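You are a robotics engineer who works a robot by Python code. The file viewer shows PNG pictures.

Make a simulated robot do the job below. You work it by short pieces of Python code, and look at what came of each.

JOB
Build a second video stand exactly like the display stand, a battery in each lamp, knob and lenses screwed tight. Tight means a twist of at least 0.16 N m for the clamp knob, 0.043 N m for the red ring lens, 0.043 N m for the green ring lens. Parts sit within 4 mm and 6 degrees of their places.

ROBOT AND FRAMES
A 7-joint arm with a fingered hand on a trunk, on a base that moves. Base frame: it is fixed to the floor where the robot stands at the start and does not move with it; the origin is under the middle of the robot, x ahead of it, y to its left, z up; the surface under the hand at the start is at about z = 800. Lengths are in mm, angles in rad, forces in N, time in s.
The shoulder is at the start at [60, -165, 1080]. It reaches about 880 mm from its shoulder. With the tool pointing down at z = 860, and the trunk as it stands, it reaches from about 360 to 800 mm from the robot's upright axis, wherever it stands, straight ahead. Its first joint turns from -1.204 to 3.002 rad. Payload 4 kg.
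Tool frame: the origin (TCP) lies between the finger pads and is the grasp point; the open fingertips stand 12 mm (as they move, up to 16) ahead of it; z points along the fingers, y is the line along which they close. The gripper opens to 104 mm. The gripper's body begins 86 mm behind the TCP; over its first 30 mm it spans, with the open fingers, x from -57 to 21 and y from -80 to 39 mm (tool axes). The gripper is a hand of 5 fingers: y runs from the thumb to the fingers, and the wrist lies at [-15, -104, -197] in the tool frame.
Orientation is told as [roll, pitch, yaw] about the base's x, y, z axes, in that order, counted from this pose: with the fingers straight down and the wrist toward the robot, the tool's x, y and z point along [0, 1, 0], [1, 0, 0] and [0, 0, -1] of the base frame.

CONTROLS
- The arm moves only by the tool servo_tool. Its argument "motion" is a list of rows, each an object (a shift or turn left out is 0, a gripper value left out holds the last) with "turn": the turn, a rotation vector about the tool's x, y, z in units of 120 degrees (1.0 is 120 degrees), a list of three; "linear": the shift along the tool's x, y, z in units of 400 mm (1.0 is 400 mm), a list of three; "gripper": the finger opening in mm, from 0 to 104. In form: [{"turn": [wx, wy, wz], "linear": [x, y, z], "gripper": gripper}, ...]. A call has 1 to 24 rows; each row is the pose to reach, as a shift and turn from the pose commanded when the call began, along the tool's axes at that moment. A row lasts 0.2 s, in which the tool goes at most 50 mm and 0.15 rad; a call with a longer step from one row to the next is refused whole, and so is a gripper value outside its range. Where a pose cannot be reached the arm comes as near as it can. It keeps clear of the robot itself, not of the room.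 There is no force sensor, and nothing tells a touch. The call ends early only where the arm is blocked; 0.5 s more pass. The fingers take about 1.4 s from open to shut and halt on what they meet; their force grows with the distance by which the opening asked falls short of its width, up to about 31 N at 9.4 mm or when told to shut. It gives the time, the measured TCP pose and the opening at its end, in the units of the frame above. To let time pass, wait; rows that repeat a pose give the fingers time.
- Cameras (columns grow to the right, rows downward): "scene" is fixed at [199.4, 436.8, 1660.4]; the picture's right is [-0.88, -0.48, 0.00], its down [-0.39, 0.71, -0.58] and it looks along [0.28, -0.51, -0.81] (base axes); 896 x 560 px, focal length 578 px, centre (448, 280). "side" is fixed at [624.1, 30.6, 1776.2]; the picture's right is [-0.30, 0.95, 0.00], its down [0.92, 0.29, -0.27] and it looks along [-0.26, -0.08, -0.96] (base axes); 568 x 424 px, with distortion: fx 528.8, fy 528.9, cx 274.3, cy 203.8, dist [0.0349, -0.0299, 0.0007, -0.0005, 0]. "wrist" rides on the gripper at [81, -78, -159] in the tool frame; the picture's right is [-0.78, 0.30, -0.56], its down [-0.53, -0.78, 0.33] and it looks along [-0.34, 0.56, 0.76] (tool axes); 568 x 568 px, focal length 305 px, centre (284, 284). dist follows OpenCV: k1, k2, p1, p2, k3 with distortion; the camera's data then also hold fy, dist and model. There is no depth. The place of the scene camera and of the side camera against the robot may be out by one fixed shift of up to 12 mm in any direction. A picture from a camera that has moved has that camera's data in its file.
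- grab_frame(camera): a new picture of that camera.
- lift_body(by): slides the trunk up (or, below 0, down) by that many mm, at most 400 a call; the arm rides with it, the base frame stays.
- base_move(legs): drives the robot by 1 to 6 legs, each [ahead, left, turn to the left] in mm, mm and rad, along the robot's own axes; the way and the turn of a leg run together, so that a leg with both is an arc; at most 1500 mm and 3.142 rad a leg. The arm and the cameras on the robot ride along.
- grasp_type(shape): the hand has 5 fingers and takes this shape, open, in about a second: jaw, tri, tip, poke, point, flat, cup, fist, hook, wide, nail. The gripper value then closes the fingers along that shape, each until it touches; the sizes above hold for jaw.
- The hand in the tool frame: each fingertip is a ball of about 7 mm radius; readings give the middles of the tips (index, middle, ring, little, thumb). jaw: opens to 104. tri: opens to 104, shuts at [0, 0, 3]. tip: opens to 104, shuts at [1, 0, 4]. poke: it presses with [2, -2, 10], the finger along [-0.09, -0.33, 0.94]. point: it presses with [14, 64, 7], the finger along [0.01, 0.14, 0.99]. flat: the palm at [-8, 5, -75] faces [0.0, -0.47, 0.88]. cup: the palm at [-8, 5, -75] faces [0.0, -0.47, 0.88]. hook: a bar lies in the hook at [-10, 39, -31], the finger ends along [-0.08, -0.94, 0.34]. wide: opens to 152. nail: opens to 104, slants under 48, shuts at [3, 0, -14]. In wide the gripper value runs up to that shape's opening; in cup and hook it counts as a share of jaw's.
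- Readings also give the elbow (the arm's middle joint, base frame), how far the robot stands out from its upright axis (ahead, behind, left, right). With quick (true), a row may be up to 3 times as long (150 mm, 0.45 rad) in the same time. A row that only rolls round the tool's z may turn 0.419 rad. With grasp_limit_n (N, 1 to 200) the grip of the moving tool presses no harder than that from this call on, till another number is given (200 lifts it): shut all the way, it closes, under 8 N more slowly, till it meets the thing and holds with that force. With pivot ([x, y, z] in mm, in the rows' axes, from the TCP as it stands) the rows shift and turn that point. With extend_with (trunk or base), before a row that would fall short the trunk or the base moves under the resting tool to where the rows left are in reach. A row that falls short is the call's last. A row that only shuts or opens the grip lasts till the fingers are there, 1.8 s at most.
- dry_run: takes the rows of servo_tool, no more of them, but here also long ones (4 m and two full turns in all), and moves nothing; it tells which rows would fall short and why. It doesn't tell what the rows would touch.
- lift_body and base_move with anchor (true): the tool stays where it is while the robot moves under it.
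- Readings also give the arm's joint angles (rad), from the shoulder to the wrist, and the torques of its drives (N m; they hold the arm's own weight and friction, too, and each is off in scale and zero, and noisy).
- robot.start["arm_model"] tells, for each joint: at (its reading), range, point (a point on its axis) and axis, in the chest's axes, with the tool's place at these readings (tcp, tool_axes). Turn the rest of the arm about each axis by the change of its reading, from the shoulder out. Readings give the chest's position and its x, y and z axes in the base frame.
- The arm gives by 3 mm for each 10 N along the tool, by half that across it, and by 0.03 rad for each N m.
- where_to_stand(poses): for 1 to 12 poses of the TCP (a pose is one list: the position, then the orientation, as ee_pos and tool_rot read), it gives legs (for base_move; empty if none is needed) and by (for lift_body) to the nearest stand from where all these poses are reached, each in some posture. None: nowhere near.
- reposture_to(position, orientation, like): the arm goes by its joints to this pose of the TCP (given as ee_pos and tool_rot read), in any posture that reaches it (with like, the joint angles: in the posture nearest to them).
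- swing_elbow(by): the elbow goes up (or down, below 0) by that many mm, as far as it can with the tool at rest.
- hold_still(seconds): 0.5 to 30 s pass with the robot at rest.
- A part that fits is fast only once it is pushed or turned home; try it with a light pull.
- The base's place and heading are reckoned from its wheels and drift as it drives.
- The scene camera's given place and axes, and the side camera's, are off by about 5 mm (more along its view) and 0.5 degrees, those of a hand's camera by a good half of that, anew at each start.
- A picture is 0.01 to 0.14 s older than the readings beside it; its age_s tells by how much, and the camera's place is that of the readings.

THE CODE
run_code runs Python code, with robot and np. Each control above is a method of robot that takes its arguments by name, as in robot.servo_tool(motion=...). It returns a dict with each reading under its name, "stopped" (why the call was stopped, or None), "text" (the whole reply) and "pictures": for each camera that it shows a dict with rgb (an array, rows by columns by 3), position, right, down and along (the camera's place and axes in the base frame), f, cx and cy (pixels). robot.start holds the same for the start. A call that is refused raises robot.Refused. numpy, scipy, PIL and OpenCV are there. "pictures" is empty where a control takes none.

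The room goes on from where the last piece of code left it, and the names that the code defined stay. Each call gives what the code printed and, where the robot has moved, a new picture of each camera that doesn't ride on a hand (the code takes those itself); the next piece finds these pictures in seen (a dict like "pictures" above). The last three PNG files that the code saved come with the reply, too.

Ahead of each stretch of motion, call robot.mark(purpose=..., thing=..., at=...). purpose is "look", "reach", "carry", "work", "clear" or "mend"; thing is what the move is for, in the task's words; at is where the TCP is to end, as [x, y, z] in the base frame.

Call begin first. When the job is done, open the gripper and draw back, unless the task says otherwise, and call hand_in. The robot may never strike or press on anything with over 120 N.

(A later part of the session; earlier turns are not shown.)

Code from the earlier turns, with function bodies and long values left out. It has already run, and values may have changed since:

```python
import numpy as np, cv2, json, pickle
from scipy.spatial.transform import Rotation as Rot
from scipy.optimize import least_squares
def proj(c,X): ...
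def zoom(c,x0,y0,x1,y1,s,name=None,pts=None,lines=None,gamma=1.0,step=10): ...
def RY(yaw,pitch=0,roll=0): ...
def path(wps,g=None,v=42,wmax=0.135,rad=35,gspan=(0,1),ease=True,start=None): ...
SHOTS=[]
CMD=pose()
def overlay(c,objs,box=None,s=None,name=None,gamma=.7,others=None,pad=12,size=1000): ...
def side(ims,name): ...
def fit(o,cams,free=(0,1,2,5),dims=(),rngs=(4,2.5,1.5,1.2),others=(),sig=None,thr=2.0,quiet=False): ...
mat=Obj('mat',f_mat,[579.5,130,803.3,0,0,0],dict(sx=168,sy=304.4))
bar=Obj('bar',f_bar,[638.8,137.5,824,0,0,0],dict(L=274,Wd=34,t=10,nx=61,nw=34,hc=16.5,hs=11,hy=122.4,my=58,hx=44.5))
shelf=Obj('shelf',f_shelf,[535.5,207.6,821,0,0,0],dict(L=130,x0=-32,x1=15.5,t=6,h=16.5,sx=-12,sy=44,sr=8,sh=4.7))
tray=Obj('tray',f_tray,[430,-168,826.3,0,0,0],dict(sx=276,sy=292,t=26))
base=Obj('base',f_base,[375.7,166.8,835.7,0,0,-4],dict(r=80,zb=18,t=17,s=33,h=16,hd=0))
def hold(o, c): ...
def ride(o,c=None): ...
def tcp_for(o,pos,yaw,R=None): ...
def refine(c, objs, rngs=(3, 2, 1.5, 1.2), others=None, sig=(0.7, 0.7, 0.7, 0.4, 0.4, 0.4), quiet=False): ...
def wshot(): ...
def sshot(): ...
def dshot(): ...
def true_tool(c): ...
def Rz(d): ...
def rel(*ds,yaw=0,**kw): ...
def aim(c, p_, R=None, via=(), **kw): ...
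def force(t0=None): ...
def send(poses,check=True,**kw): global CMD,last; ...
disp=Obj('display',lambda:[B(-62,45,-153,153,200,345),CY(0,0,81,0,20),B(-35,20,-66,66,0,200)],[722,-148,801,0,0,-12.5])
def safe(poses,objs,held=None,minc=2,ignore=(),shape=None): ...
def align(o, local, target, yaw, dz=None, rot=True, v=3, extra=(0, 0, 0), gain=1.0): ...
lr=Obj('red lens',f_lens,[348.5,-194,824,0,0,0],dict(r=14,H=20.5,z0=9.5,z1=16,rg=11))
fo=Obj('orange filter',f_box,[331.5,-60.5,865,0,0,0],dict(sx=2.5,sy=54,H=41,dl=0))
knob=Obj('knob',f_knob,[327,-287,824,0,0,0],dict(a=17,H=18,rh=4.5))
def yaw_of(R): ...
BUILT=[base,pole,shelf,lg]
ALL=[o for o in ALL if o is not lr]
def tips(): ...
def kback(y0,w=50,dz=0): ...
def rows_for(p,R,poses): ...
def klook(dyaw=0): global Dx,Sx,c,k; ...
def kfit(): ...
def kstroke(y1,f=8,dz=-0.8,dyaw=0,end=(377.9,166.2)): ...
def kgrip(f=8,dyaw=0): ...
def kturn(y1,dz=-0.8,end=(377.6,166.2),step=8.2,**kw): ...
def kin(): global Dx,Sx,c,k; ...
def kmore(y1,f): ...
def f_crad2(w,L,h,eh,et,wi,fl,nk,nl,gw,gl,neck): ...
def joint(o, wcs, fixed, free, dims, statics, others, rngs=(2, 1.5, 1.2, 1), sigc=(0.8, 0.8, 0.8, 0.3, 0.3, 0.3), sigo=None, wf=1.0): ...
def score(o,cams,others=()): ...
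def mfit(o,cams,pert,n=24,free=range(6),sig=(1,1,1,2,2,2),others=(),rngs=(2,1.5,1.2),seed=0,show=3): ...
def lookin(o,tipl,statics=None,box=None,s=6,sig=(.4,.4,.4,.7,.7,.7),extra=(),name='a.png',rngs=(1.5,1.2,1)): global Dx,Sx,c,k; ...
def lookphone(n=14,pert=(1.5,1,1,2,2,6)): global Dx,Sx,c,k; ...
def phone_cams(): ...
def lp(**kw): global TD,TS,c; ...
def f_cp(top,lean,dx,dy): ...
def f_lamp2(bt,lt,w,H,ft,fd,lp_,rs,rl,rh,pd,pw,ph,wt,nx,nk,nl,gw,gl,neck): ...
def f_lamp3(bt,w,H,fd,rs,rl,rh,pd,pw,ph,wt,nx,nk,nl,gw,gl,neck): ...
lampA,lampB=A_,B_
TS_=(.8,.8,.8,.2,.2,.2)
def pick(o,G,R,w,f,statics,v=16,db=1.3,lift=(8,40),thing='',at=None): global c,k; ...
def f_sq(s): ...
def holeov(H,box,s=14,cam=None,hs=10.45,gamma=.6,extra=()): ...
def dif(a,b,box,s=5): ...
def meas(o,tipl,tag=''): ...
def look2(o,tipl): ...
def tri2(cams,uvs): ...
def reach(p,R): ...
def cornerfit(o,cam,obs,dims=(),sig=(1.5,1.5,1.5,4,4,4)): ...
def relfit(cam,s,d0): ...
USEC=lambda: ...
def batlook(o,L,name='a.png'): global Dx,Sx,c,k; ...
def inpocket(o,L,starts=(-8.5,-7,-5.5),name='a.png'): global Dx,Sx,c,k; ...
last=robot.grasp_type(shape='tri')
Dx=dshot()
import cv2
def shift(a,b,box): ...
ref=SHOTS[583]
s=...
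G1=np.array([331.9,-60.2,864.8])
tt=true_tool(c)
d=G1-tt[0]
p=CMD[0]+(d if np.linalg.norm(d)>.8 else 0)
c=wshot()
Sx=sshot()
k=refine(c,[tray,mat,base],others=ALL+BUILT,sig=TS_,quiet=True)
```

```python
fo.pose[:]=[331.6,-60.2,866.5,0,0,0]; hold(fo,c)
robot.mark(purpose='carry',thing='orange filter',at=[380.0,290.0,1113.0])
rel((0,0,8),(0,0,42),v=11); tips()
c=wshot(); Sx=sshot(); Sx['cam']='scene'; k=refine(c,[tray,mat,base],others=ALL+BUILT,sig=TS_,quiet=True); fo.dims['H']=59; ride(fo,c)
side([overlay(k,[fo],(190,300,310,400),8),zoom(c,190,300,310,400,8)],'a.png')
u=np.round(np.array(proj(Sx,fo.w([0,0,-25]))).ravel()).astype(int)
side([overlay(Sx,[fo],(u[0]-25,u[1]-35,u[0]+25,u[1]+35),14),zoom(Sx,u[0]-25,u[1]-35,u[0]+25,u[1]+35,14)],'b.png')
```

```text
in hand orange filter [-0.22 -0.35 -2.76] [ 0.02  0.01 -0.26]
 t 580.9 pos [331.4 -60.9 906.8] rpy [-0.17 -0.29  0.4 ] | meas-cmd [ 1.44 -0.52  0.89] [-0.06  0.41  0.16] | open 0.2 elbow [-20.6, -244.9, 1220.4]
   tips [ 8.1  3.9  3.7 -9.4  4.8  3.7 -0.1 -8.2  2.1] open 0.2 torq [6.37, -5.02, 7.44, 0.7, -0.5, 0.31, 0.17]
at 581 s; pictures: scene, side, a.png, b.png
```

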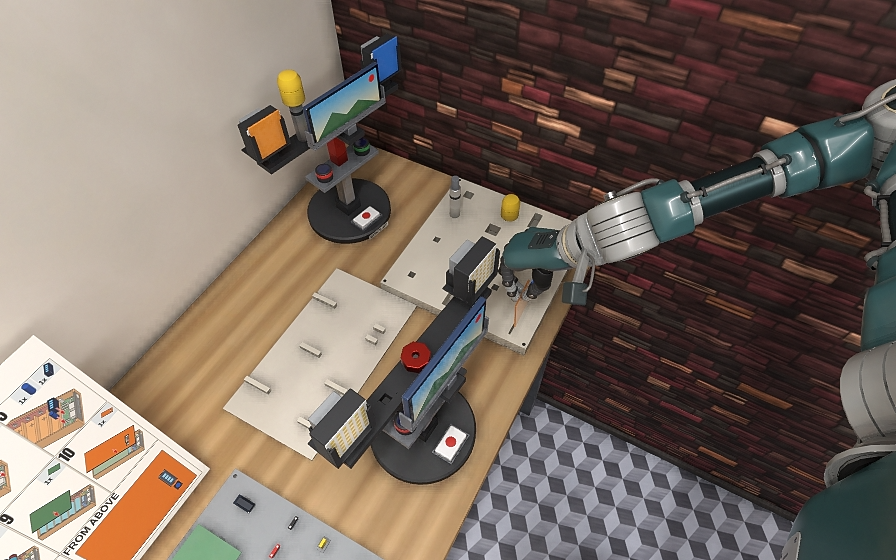

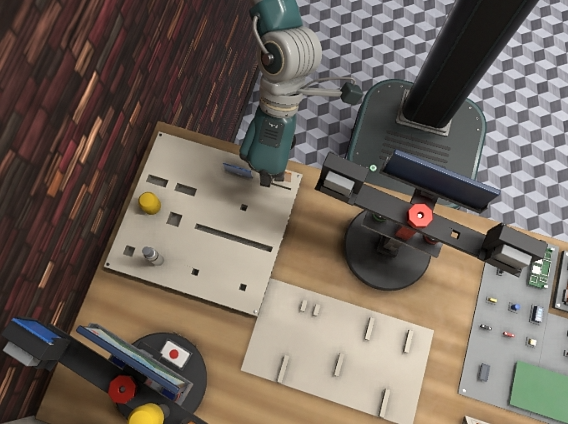

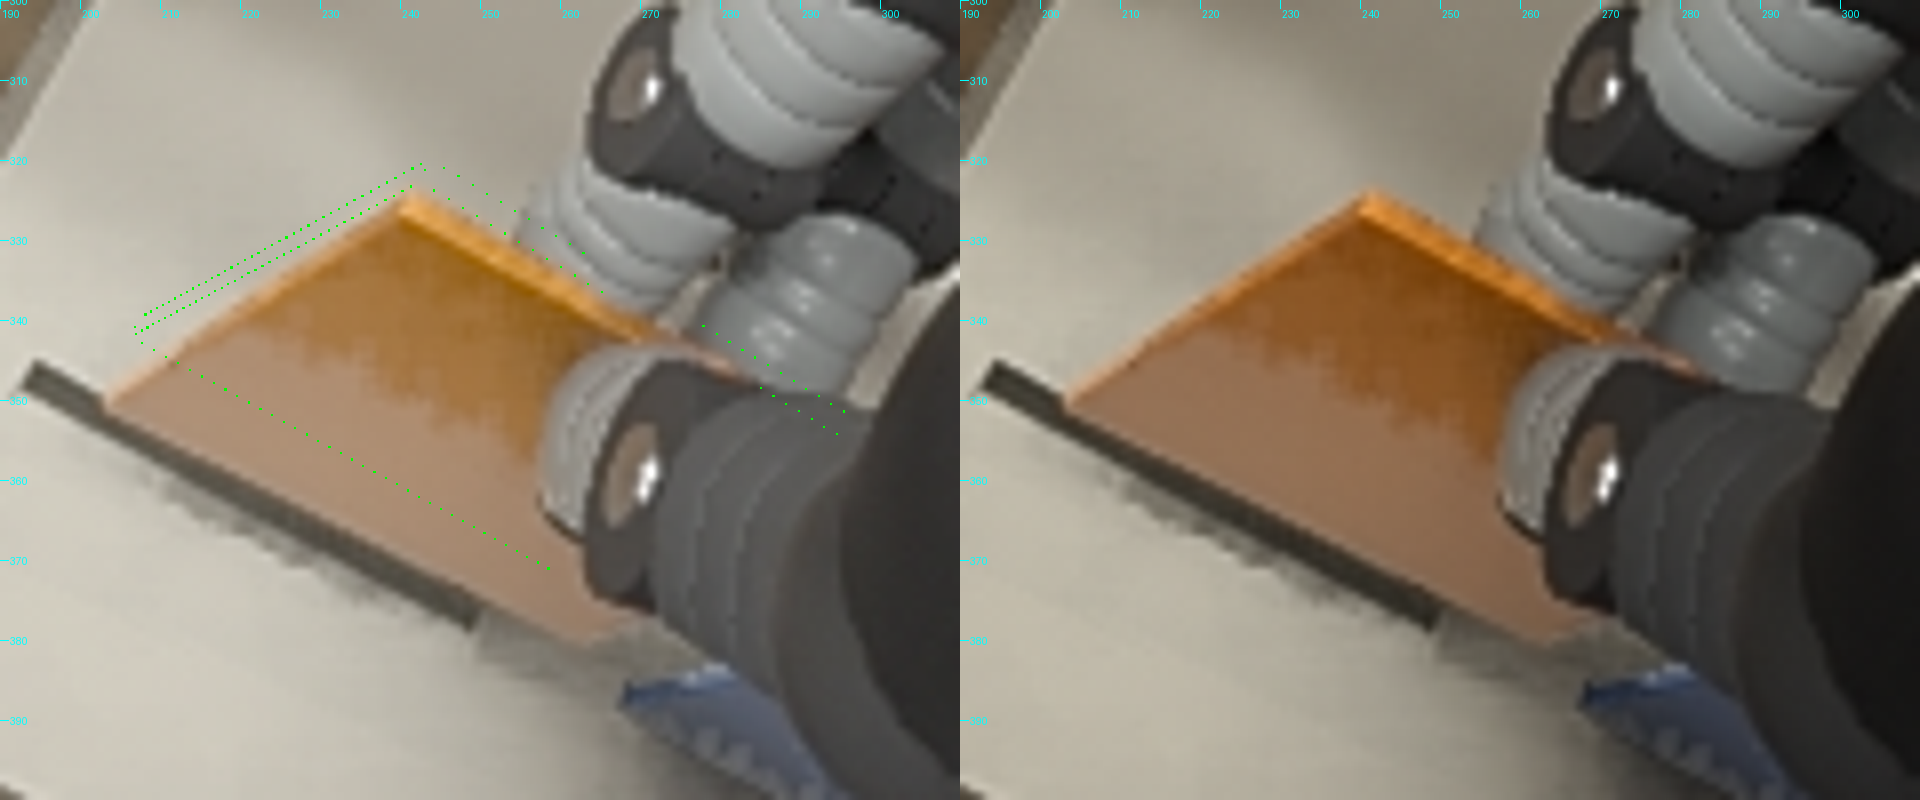

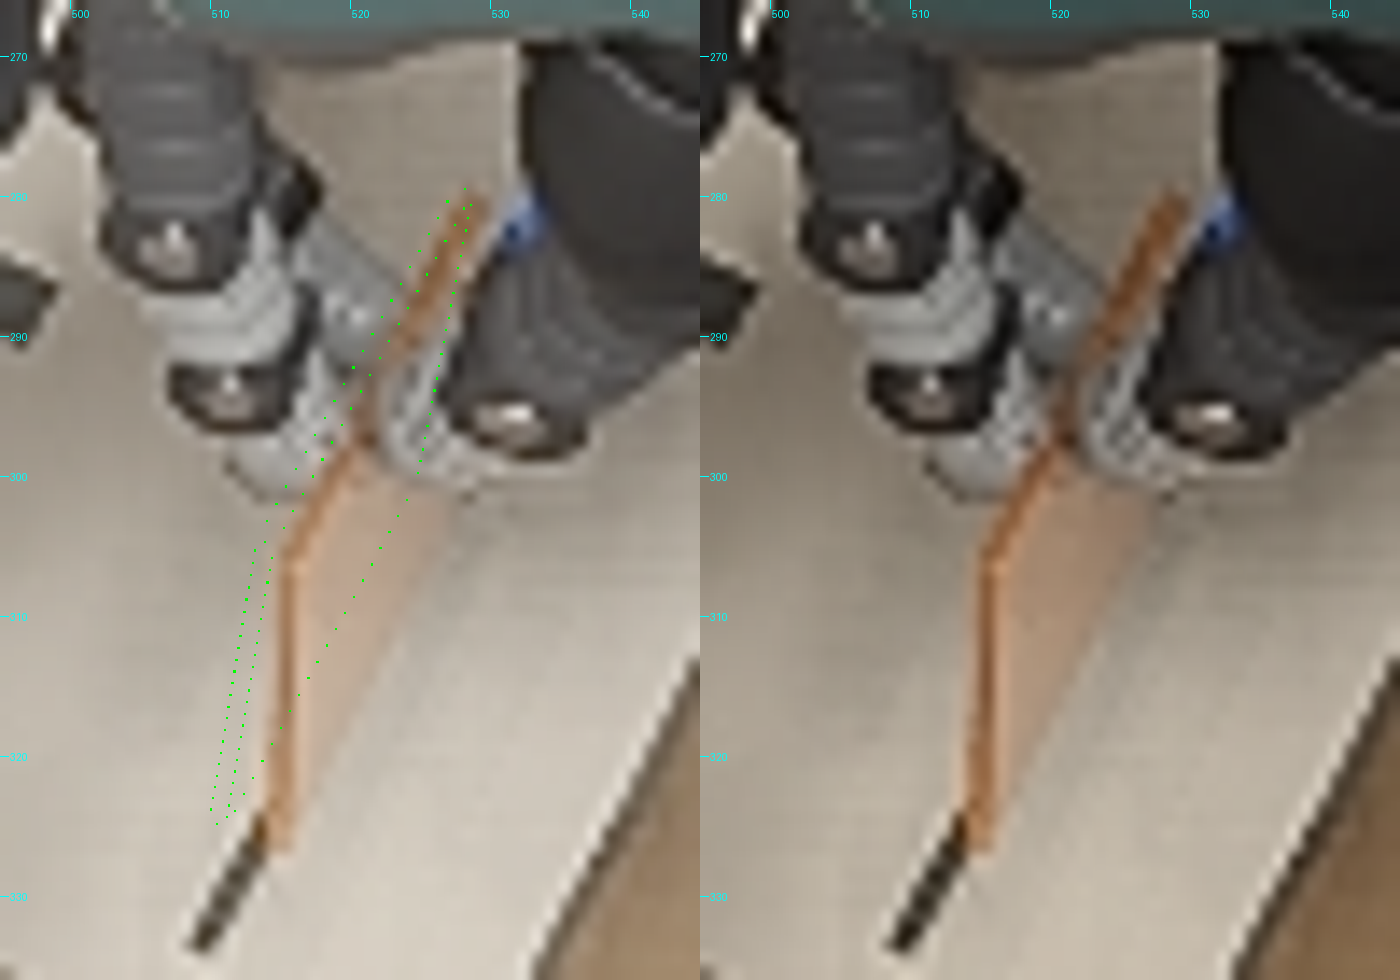

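```python
def cornerfit(o,obs,dims=(),sig=(2,2,2,8,8,5),dsig=3):
    p0=o.pose.copy(); d0=np.array([o.dims[d] for d in dims],float)
    def f(x):
        o.pose=x[:6].copy()
        for d,v in zip(dims,x[6:]): o.dims[d]=v
        r=[(np.array(proj(cam,o.w([a*o.dims['sx']/2,b*o.dims['sy']/2,-z*o.dims['H']]))).ravel()-np.array(uv))/.5 for cam,(a,b,z),uv in obs]
        return np.r_[np.concatenate(r),(x[:6]-p0)/np.array(sig),(x[6:]-d0)/dsig]
    r=least_squares(f,np.r_[p0,d0]); f(r.x); print(o.pose,o.dims,np.round(r.fun[:2*len(obs)]*.5,1))
cornerfit(fo,[(k,(-1,1,0),(239.3,326.3)),(k,(1,1,0),(241.3,323.7)),(k,(-1,1,1),(202.8,351)),(k,(-1,-1,1),(262.5,380.8)),(Sx,(0,1,0),(515.4,305.3)),(Sx,(0,-1,0),(528.8,280)),(Sx,(0,1,1),(514.8,326.7))],dims=['H','sy'])
fit(fo,[k,Sx],free=range(6),dims=['H','sy'],rngs=(1.5,1.2,1),sig=[.7,.7,.7,1,1,1,1,.7],others=[fo]); hold(fo,c)
u=np.round(np.array(proj(Sx,fo.w([0,0,-25]))).ravel()).astype(int)
side([overlay(k,[fo],(190,300,310,400),8),overlay(Sx,[fo],(u[0]-25,u[1]-35,u[0]+25,u[1]+35),12)],'a.png')
```

```text
[329.25 -60.35 909.88  -1.03   4.33   1.5 ] {'sx': 2.0, 'sy': np.float64(53.045766909981836), 'H': np.float64(58.97133666888109), 'dl': 0} [ 0.6  0.1 -0.3 -0.2 -0.1  0.1 -0.   0.  -0.   0.5 -0.  -0.1 -0.2 -0.2]
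orange filter [329.11 -60.46 910.19  -0.04   5.02   1.99] {'sx': 2.0, 'sy': 53.06, 'H': 57.3, 'dl': 0.0} sd [0.26 0.36 0.66 0.53 0.66 0.29 1.59 0.55] [('wr', 131, 0.12), ('sc', 111, 0.12)]
in hand orange filter [ 0.08 -2.36 -2.83] [0.05 4.92 1.74]
at 581 s; pictures: a.png
```

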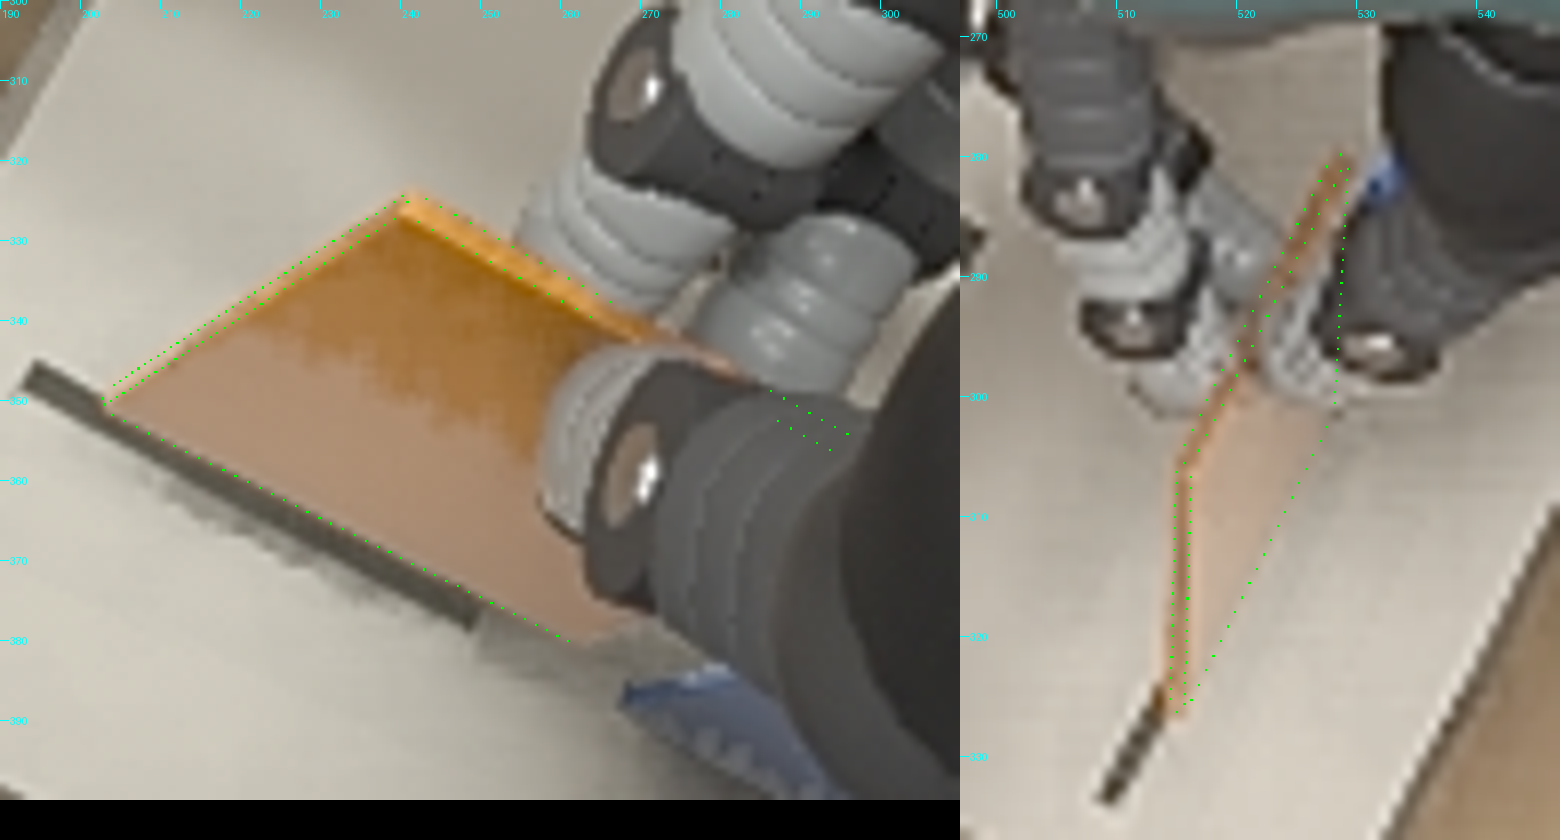

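```python
fo.dims['H']=58.6; FF=np.array([0,0,-58.6])
pk=lampA.w([-13.5,0,5]); print(pk)
P,R=tcp_for(fo,[pk[0],pk[1],pk[2]+58.6],-8.2)
tp,tR=true_tool(c); eR=tR@c['cmd'][1].T
e=np.array([2.2,-1,-1]); Pc=P-e; Rc=eR.T@R; print(Pc)
ps=path([(np.array([338,-58,1120.]),CMD[1]),(np.array([385,10,1188.]),Rz(4)@Rc),(np.array([392,200,1188.]),Rz(1)@Rc),(Pc+[1,-10,14],Rc),(Pc,Rc)],v=38)
safe(ps,ALL+BUILT+[disp],held=fo)
send(ps); TQ0=np.array(last['joint torques']); tips()
STA=[bar,knob,base,shelf,lr,mat]
def fillook(o,L,name='a.png',dofit=True):
    global c,k,Sx,Dx
    c=wshot(); Sx=sshot(); Sx['cam']='scene'; Dx=dshot(); Dx['cam']='side'
    oth=BUILT+[o,tray,mat]
    ride(o,c); k=refine(c,STA,others=oth,quiet=True); ride(o,c); k=refine(c,STA+[L],rngs=(1.5,1.2,1),others=oth,quiet=True); ride(o,c)
    if dofit: fit(o,[k]+USEC(),free=range(6),rngs=(2,1.5,1.2,1),sig=[.3,.3,.3,1,2,1.5],others=BUILT+[o],quiet=True)
    Rl,tl=L.Rt(); tt=true_tool(c); Ro=o.Rt()[0]
    print('dp',c['dp'][:3],'top',Rl.T@(o.pose[:3]-tl),'foot',Rl.T@(o.w([0,0,-o.dims['H']])-tl),'rot',np.degrees(Rot.from_matrix(Rl.T@Ro).as_rotvec()),'inhand',tt[1].T@(o.pose[:3]-tt[0]),'\n tcp',tt[0],'cmd',CMD[0],'F',force()); tips()
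    u=np.round(np.array(proj(Sx,L.w([-12,0,5]))).ravel()).astype(int)
    side([overlay(k,[o,L],(180,300,300,420),8,gamma=.65),overlay(Sx,[o,L],(u[0]-40,u[1]-50,u[0]+40,u[1]+45),10,gamma=.65)],name)
    side([zoom(c,180,300,300,420,8,gamma=.65),zoom(Sx,u[0]-40,u[1]-50,u[0]+40,u[1]+45,10,gamma=.65)],'b.png')
fillook(fo,lampA)
```

```text
[ 379.01  290.73 1108.13]
[ 379.36  291.21 1165.11]
18 rows; clearance {'blue filter': (22.8, 'held', 0), 'wall': (23.6, 'elbow', 3), 'lampB': (5.4, 'held', 8), 'bat2': (18.8, 'held', 8), 'lampA': (7.1, 'held', 17)}
   tips [ 8.1  3.9  3.7 -9.4  4.8  3.7  0.3 -8.3  2.6] open 0.2 torq [13.36, -0.87, 7.37, -3.61, -0.87, -0.15, 0.19]
dp [0.97 0.3  0.14] top [-12.76  -0.24  62.15] foot [-12.26  -0.87   3.56] rot [-0.61 -0.49  0.1 ] inhand [ 0.11 -2.2  -2.87] 
 tcp [ 381.83  289.92 1162.64] cmd [ 379.36  291.21 1165.11] F [-0. -0. -0.]
   tips [ 8.1  3.9  3.7 -9.4  4.8  3.7  0.3 -8.3  2.6] open 0.2 torq [13.36, -0.87, 7.37, -3.61, -0.87, -0.15, 0.19]
at 585 s; pictures: scene, side, a.png, b.png
```

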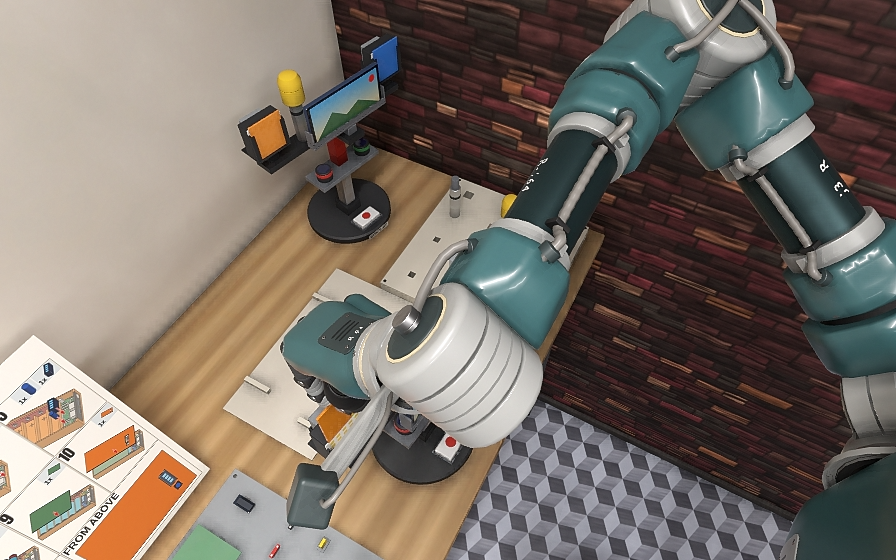

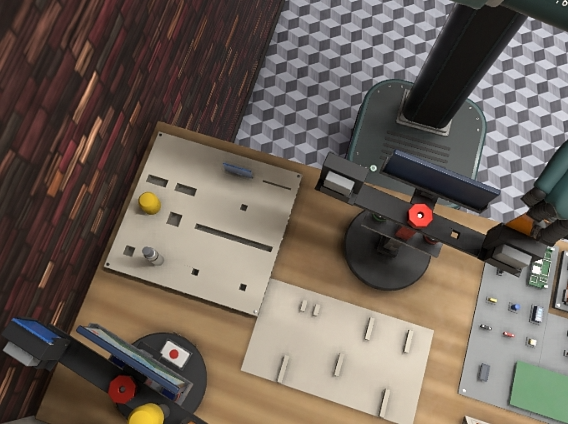

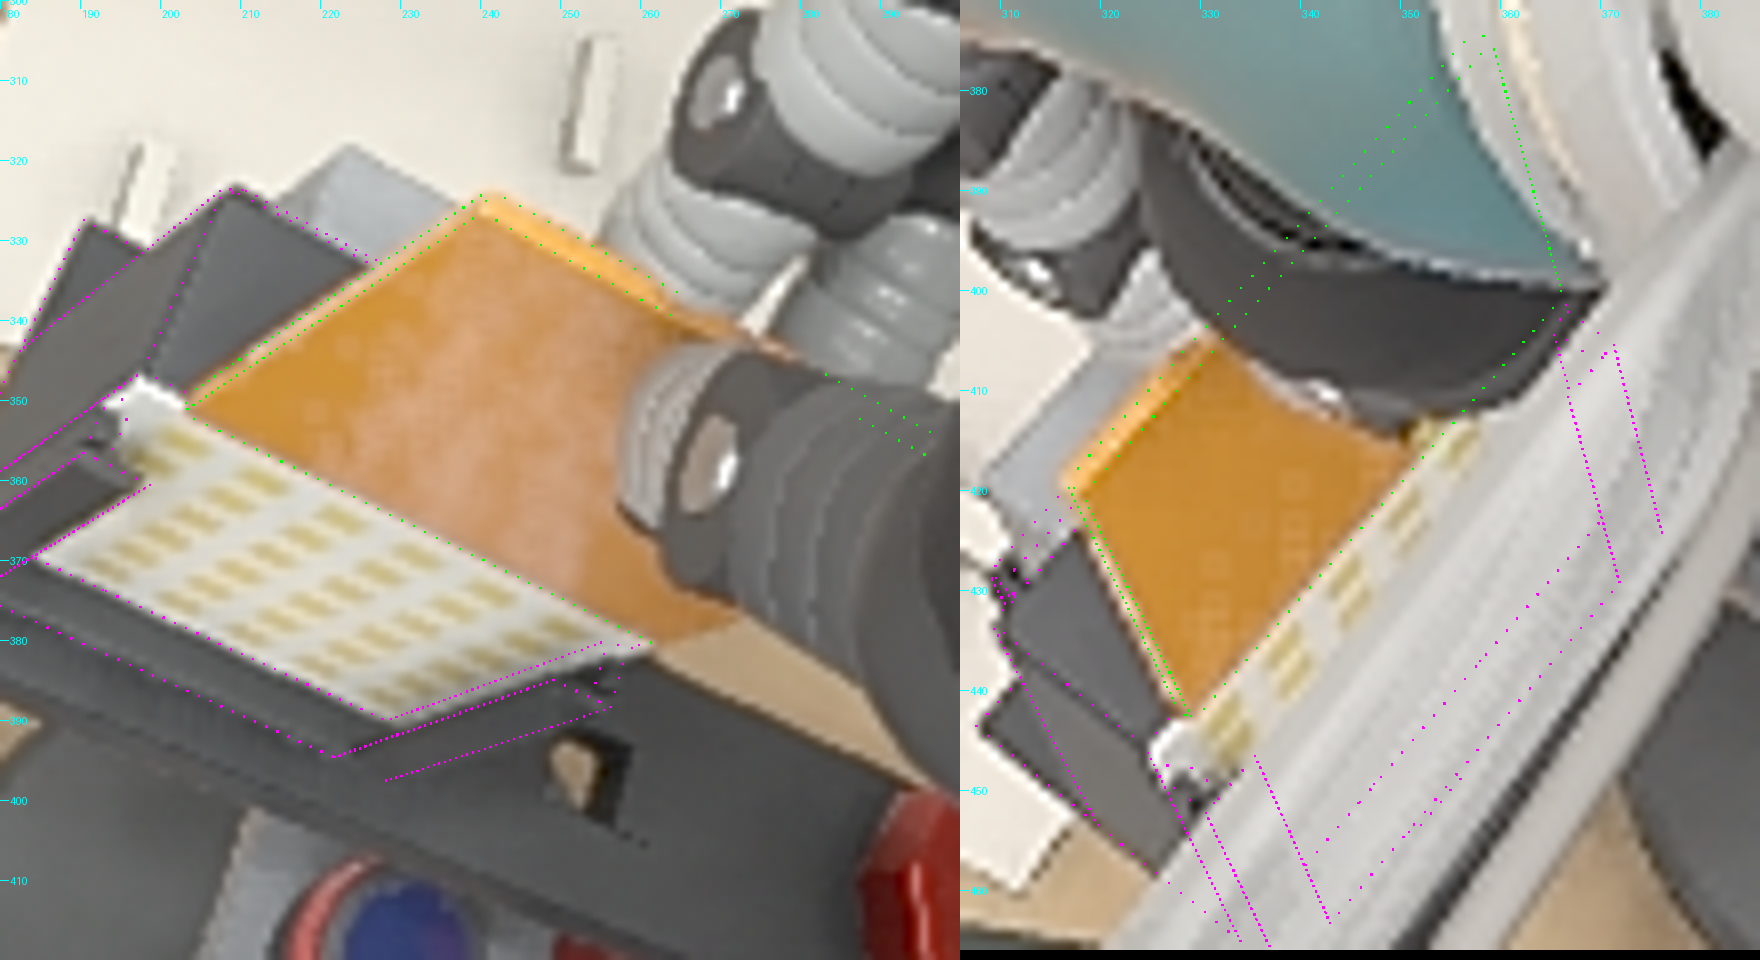

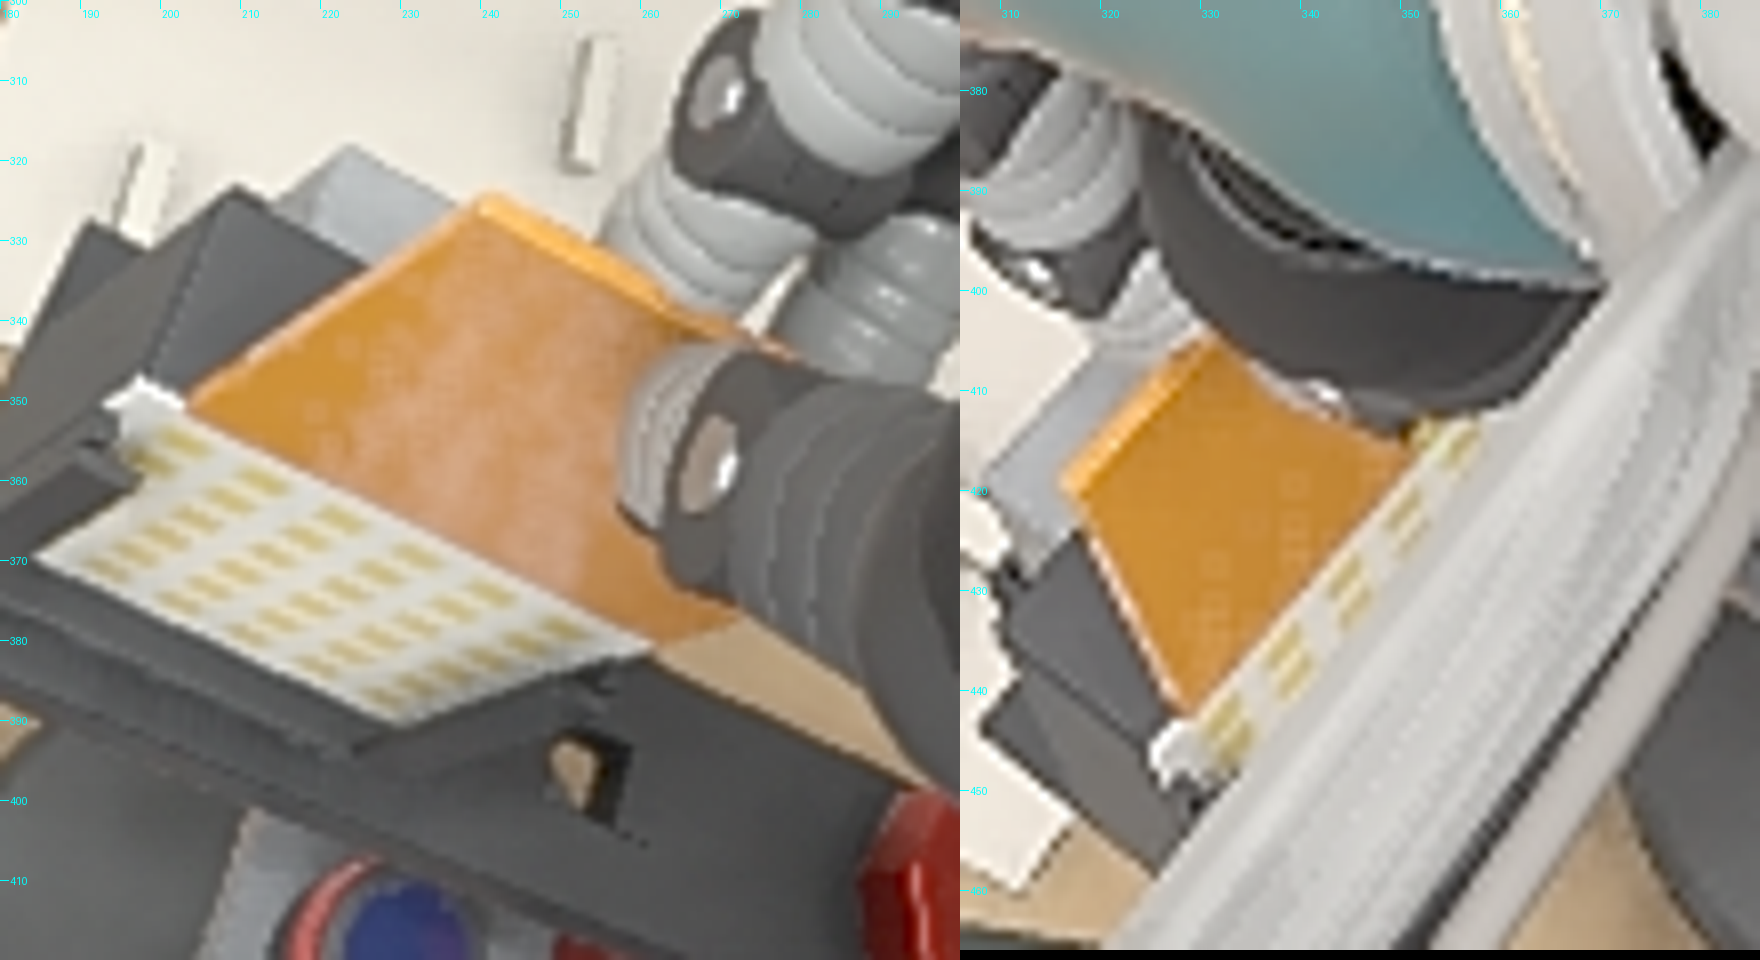

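```python
hold(fo,c)
align(fo,FF,lampA.w([-13.6,0.1,-5]),-8.2,[-2,-8.3],v=3.5)
fillook(fo,lampA)
```

```text
in hand orange filter [ 0.11 -2.2  -2.87] [-0.76  4.7   1.66]
correct [-0.47  0.43 -0.03] [ 0.72  0.69 -0.1 ]
 t 585.9 pos [ 380.7  290.7 1156.6] rpy [  0.8   -4.81 -10.37] | meas-cmd [ 1.81 -0.94 -0.18] [ 0.01  0.09 -0.26] | open 0.2 elbow [223.7, -19.9, 1385.0]
dp [ 1.18 -0.24 -0.11] top [-13.04   0.1   55.65] foot [-13.35   0.12  -2.95] rot [ 0.03  0.3  -0.13] inhand [ 0.12 -2.22 -2.88] 
 tcp [ 381.62  290.29 1156.1 ] cmd [ 378.89  291.64 1156.78] F [ 0.32  1.12 -0.42]
   tips [ 8.1  3.9  3.7 -9.4  4.8  3.7  0.3 -8.3  2.6] open 0.2 torq [13.72, -0.48, 7.02, -3.49, -0.91, -0.15, 0.2]
at 586 s; pictures: scene, side, a.png, b.png
```

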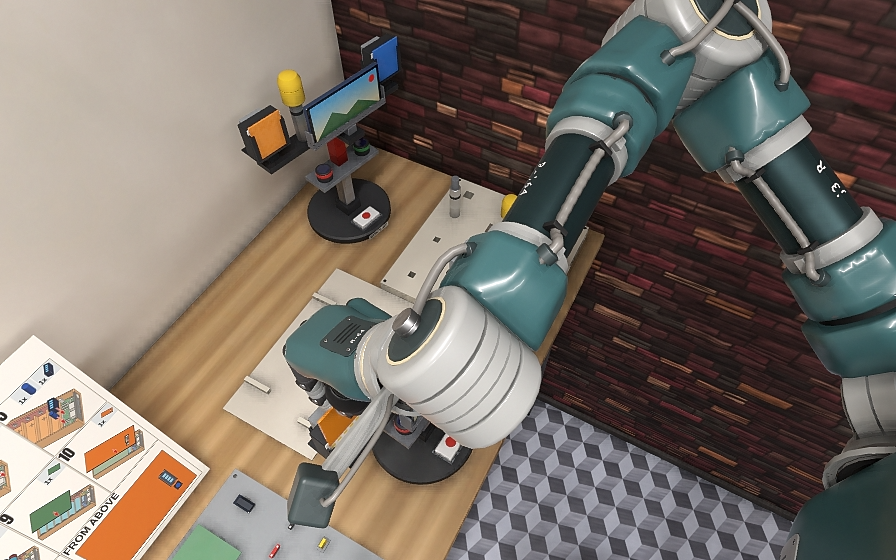

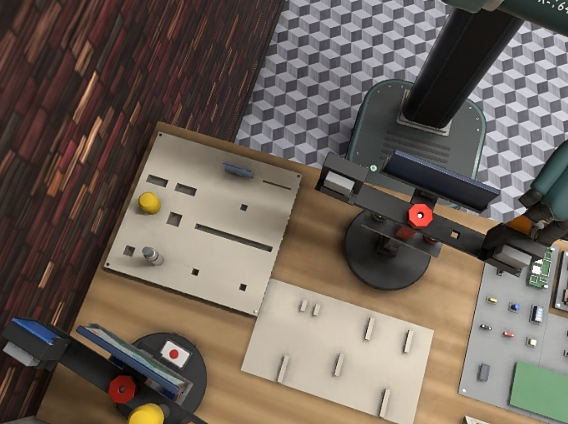

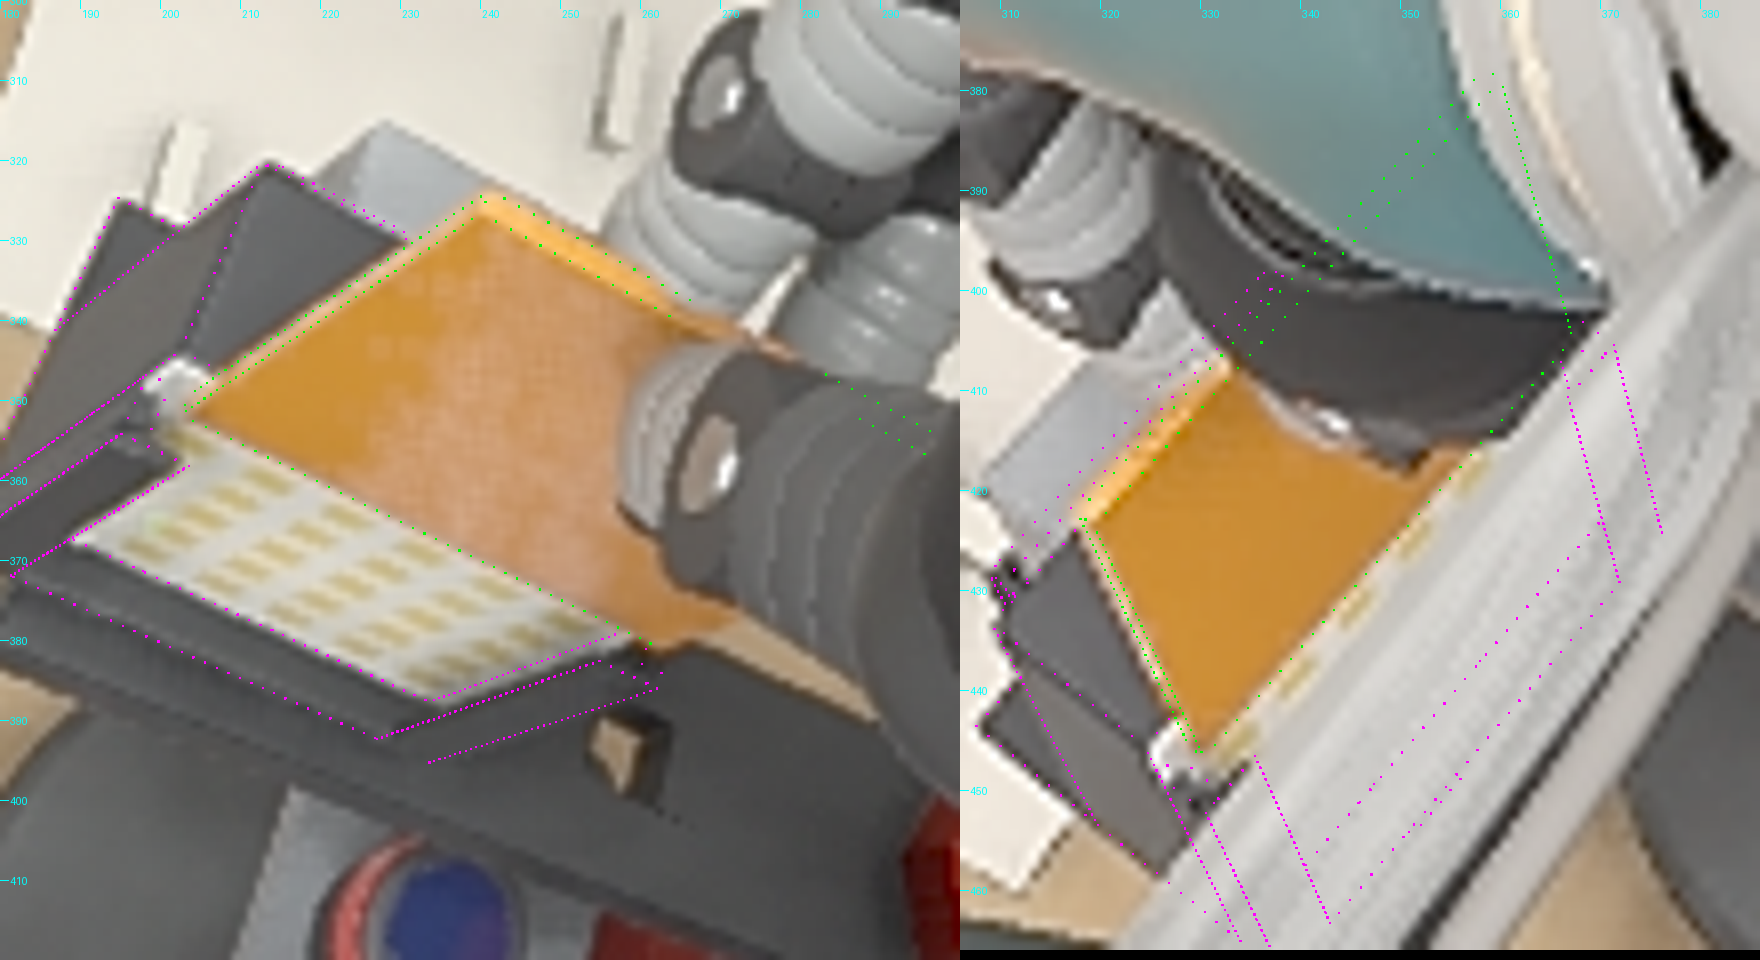

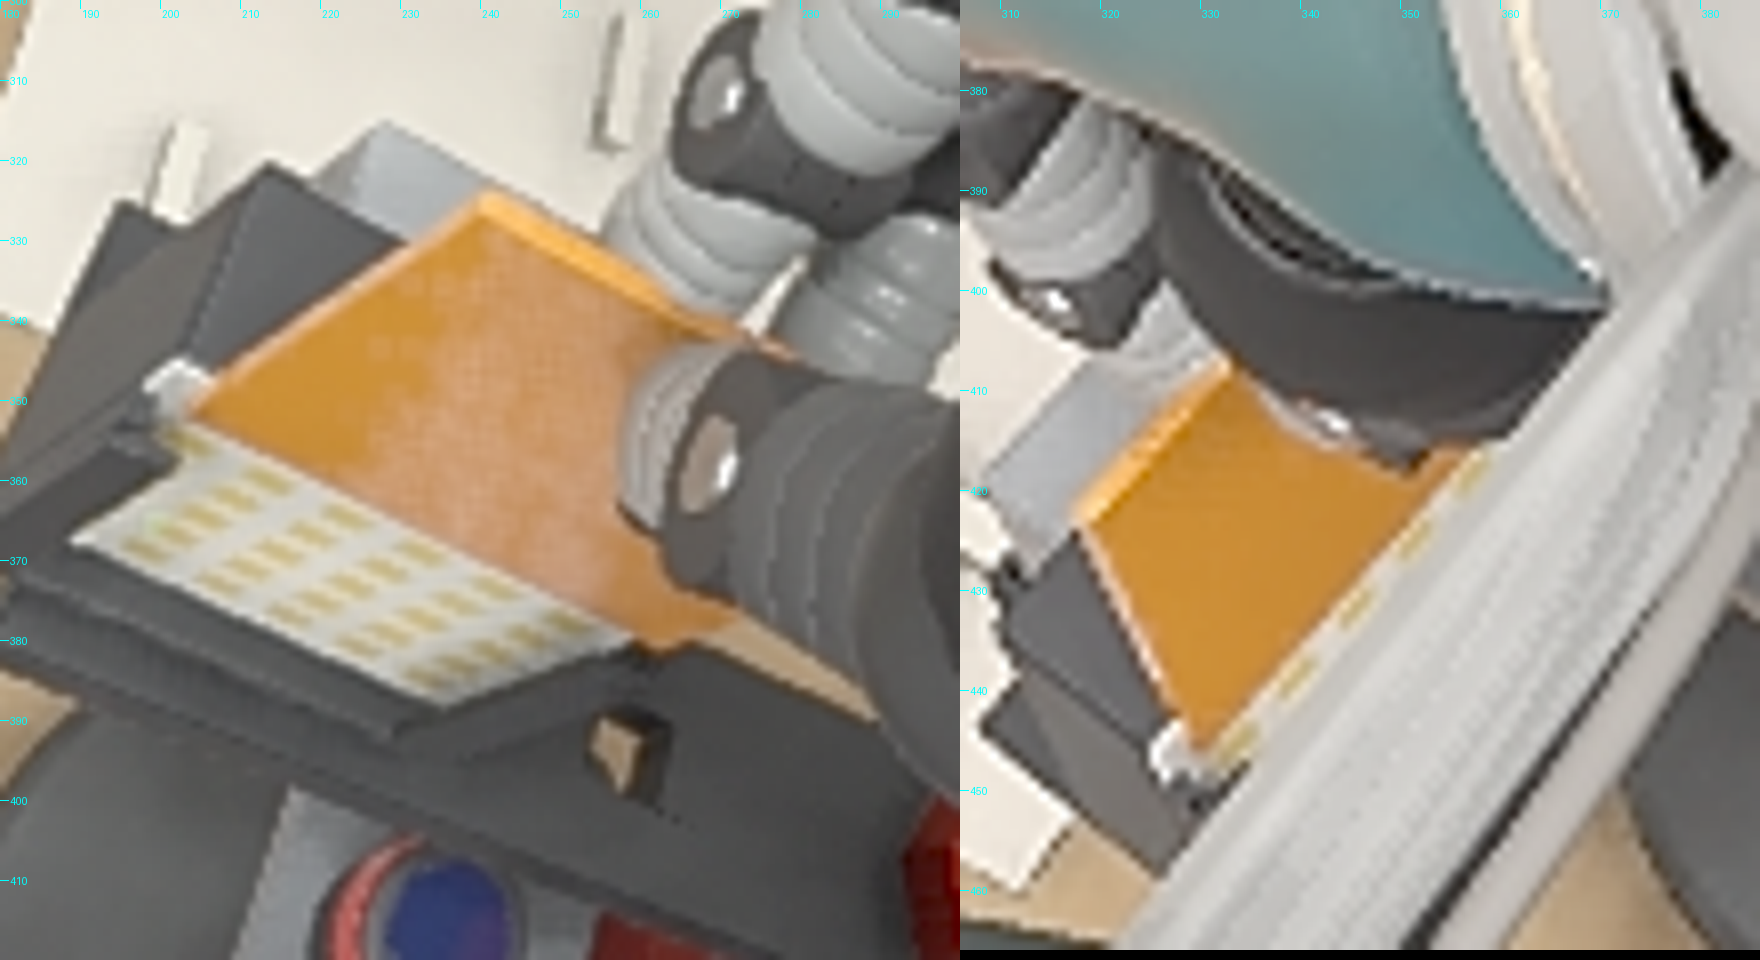

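```python
Rl,tl=lampA.Rt(); p0=CMD[0].copy()
send([(p0+Rl@np.array(d),CMD[1],0) for d in ((.9,0,-1),(1.1,0,-3),(1.1,0,-5.5),(1.1,0,-8),(1.1,0,-9))])
fillook(fo,lampA)
```

```text
dp [ 1.74 -0.63 -1.85] top [-11.02   0.67  44.88] foot [-13.08  -0.22 -13.68] rot [-0.86  2.02  0.86] inhand [ 0.16 -1.83 -2.91] 
 tcp [ 383.37  290.59 1145.26] cmd [ 380.02  291.48 1147.79] F [-0.86  0.02  0.26]
   tips [ 8.1  3.9  3.7 -7.8  6.3  4.2 -0.8 -6.8  2.7] open 0.2 torq [13.56, -0.97, 6.97, -3.94, -0.86, -0.19, 0.17]
at 587 s; pictures: scene, side, a.png, b.png
```

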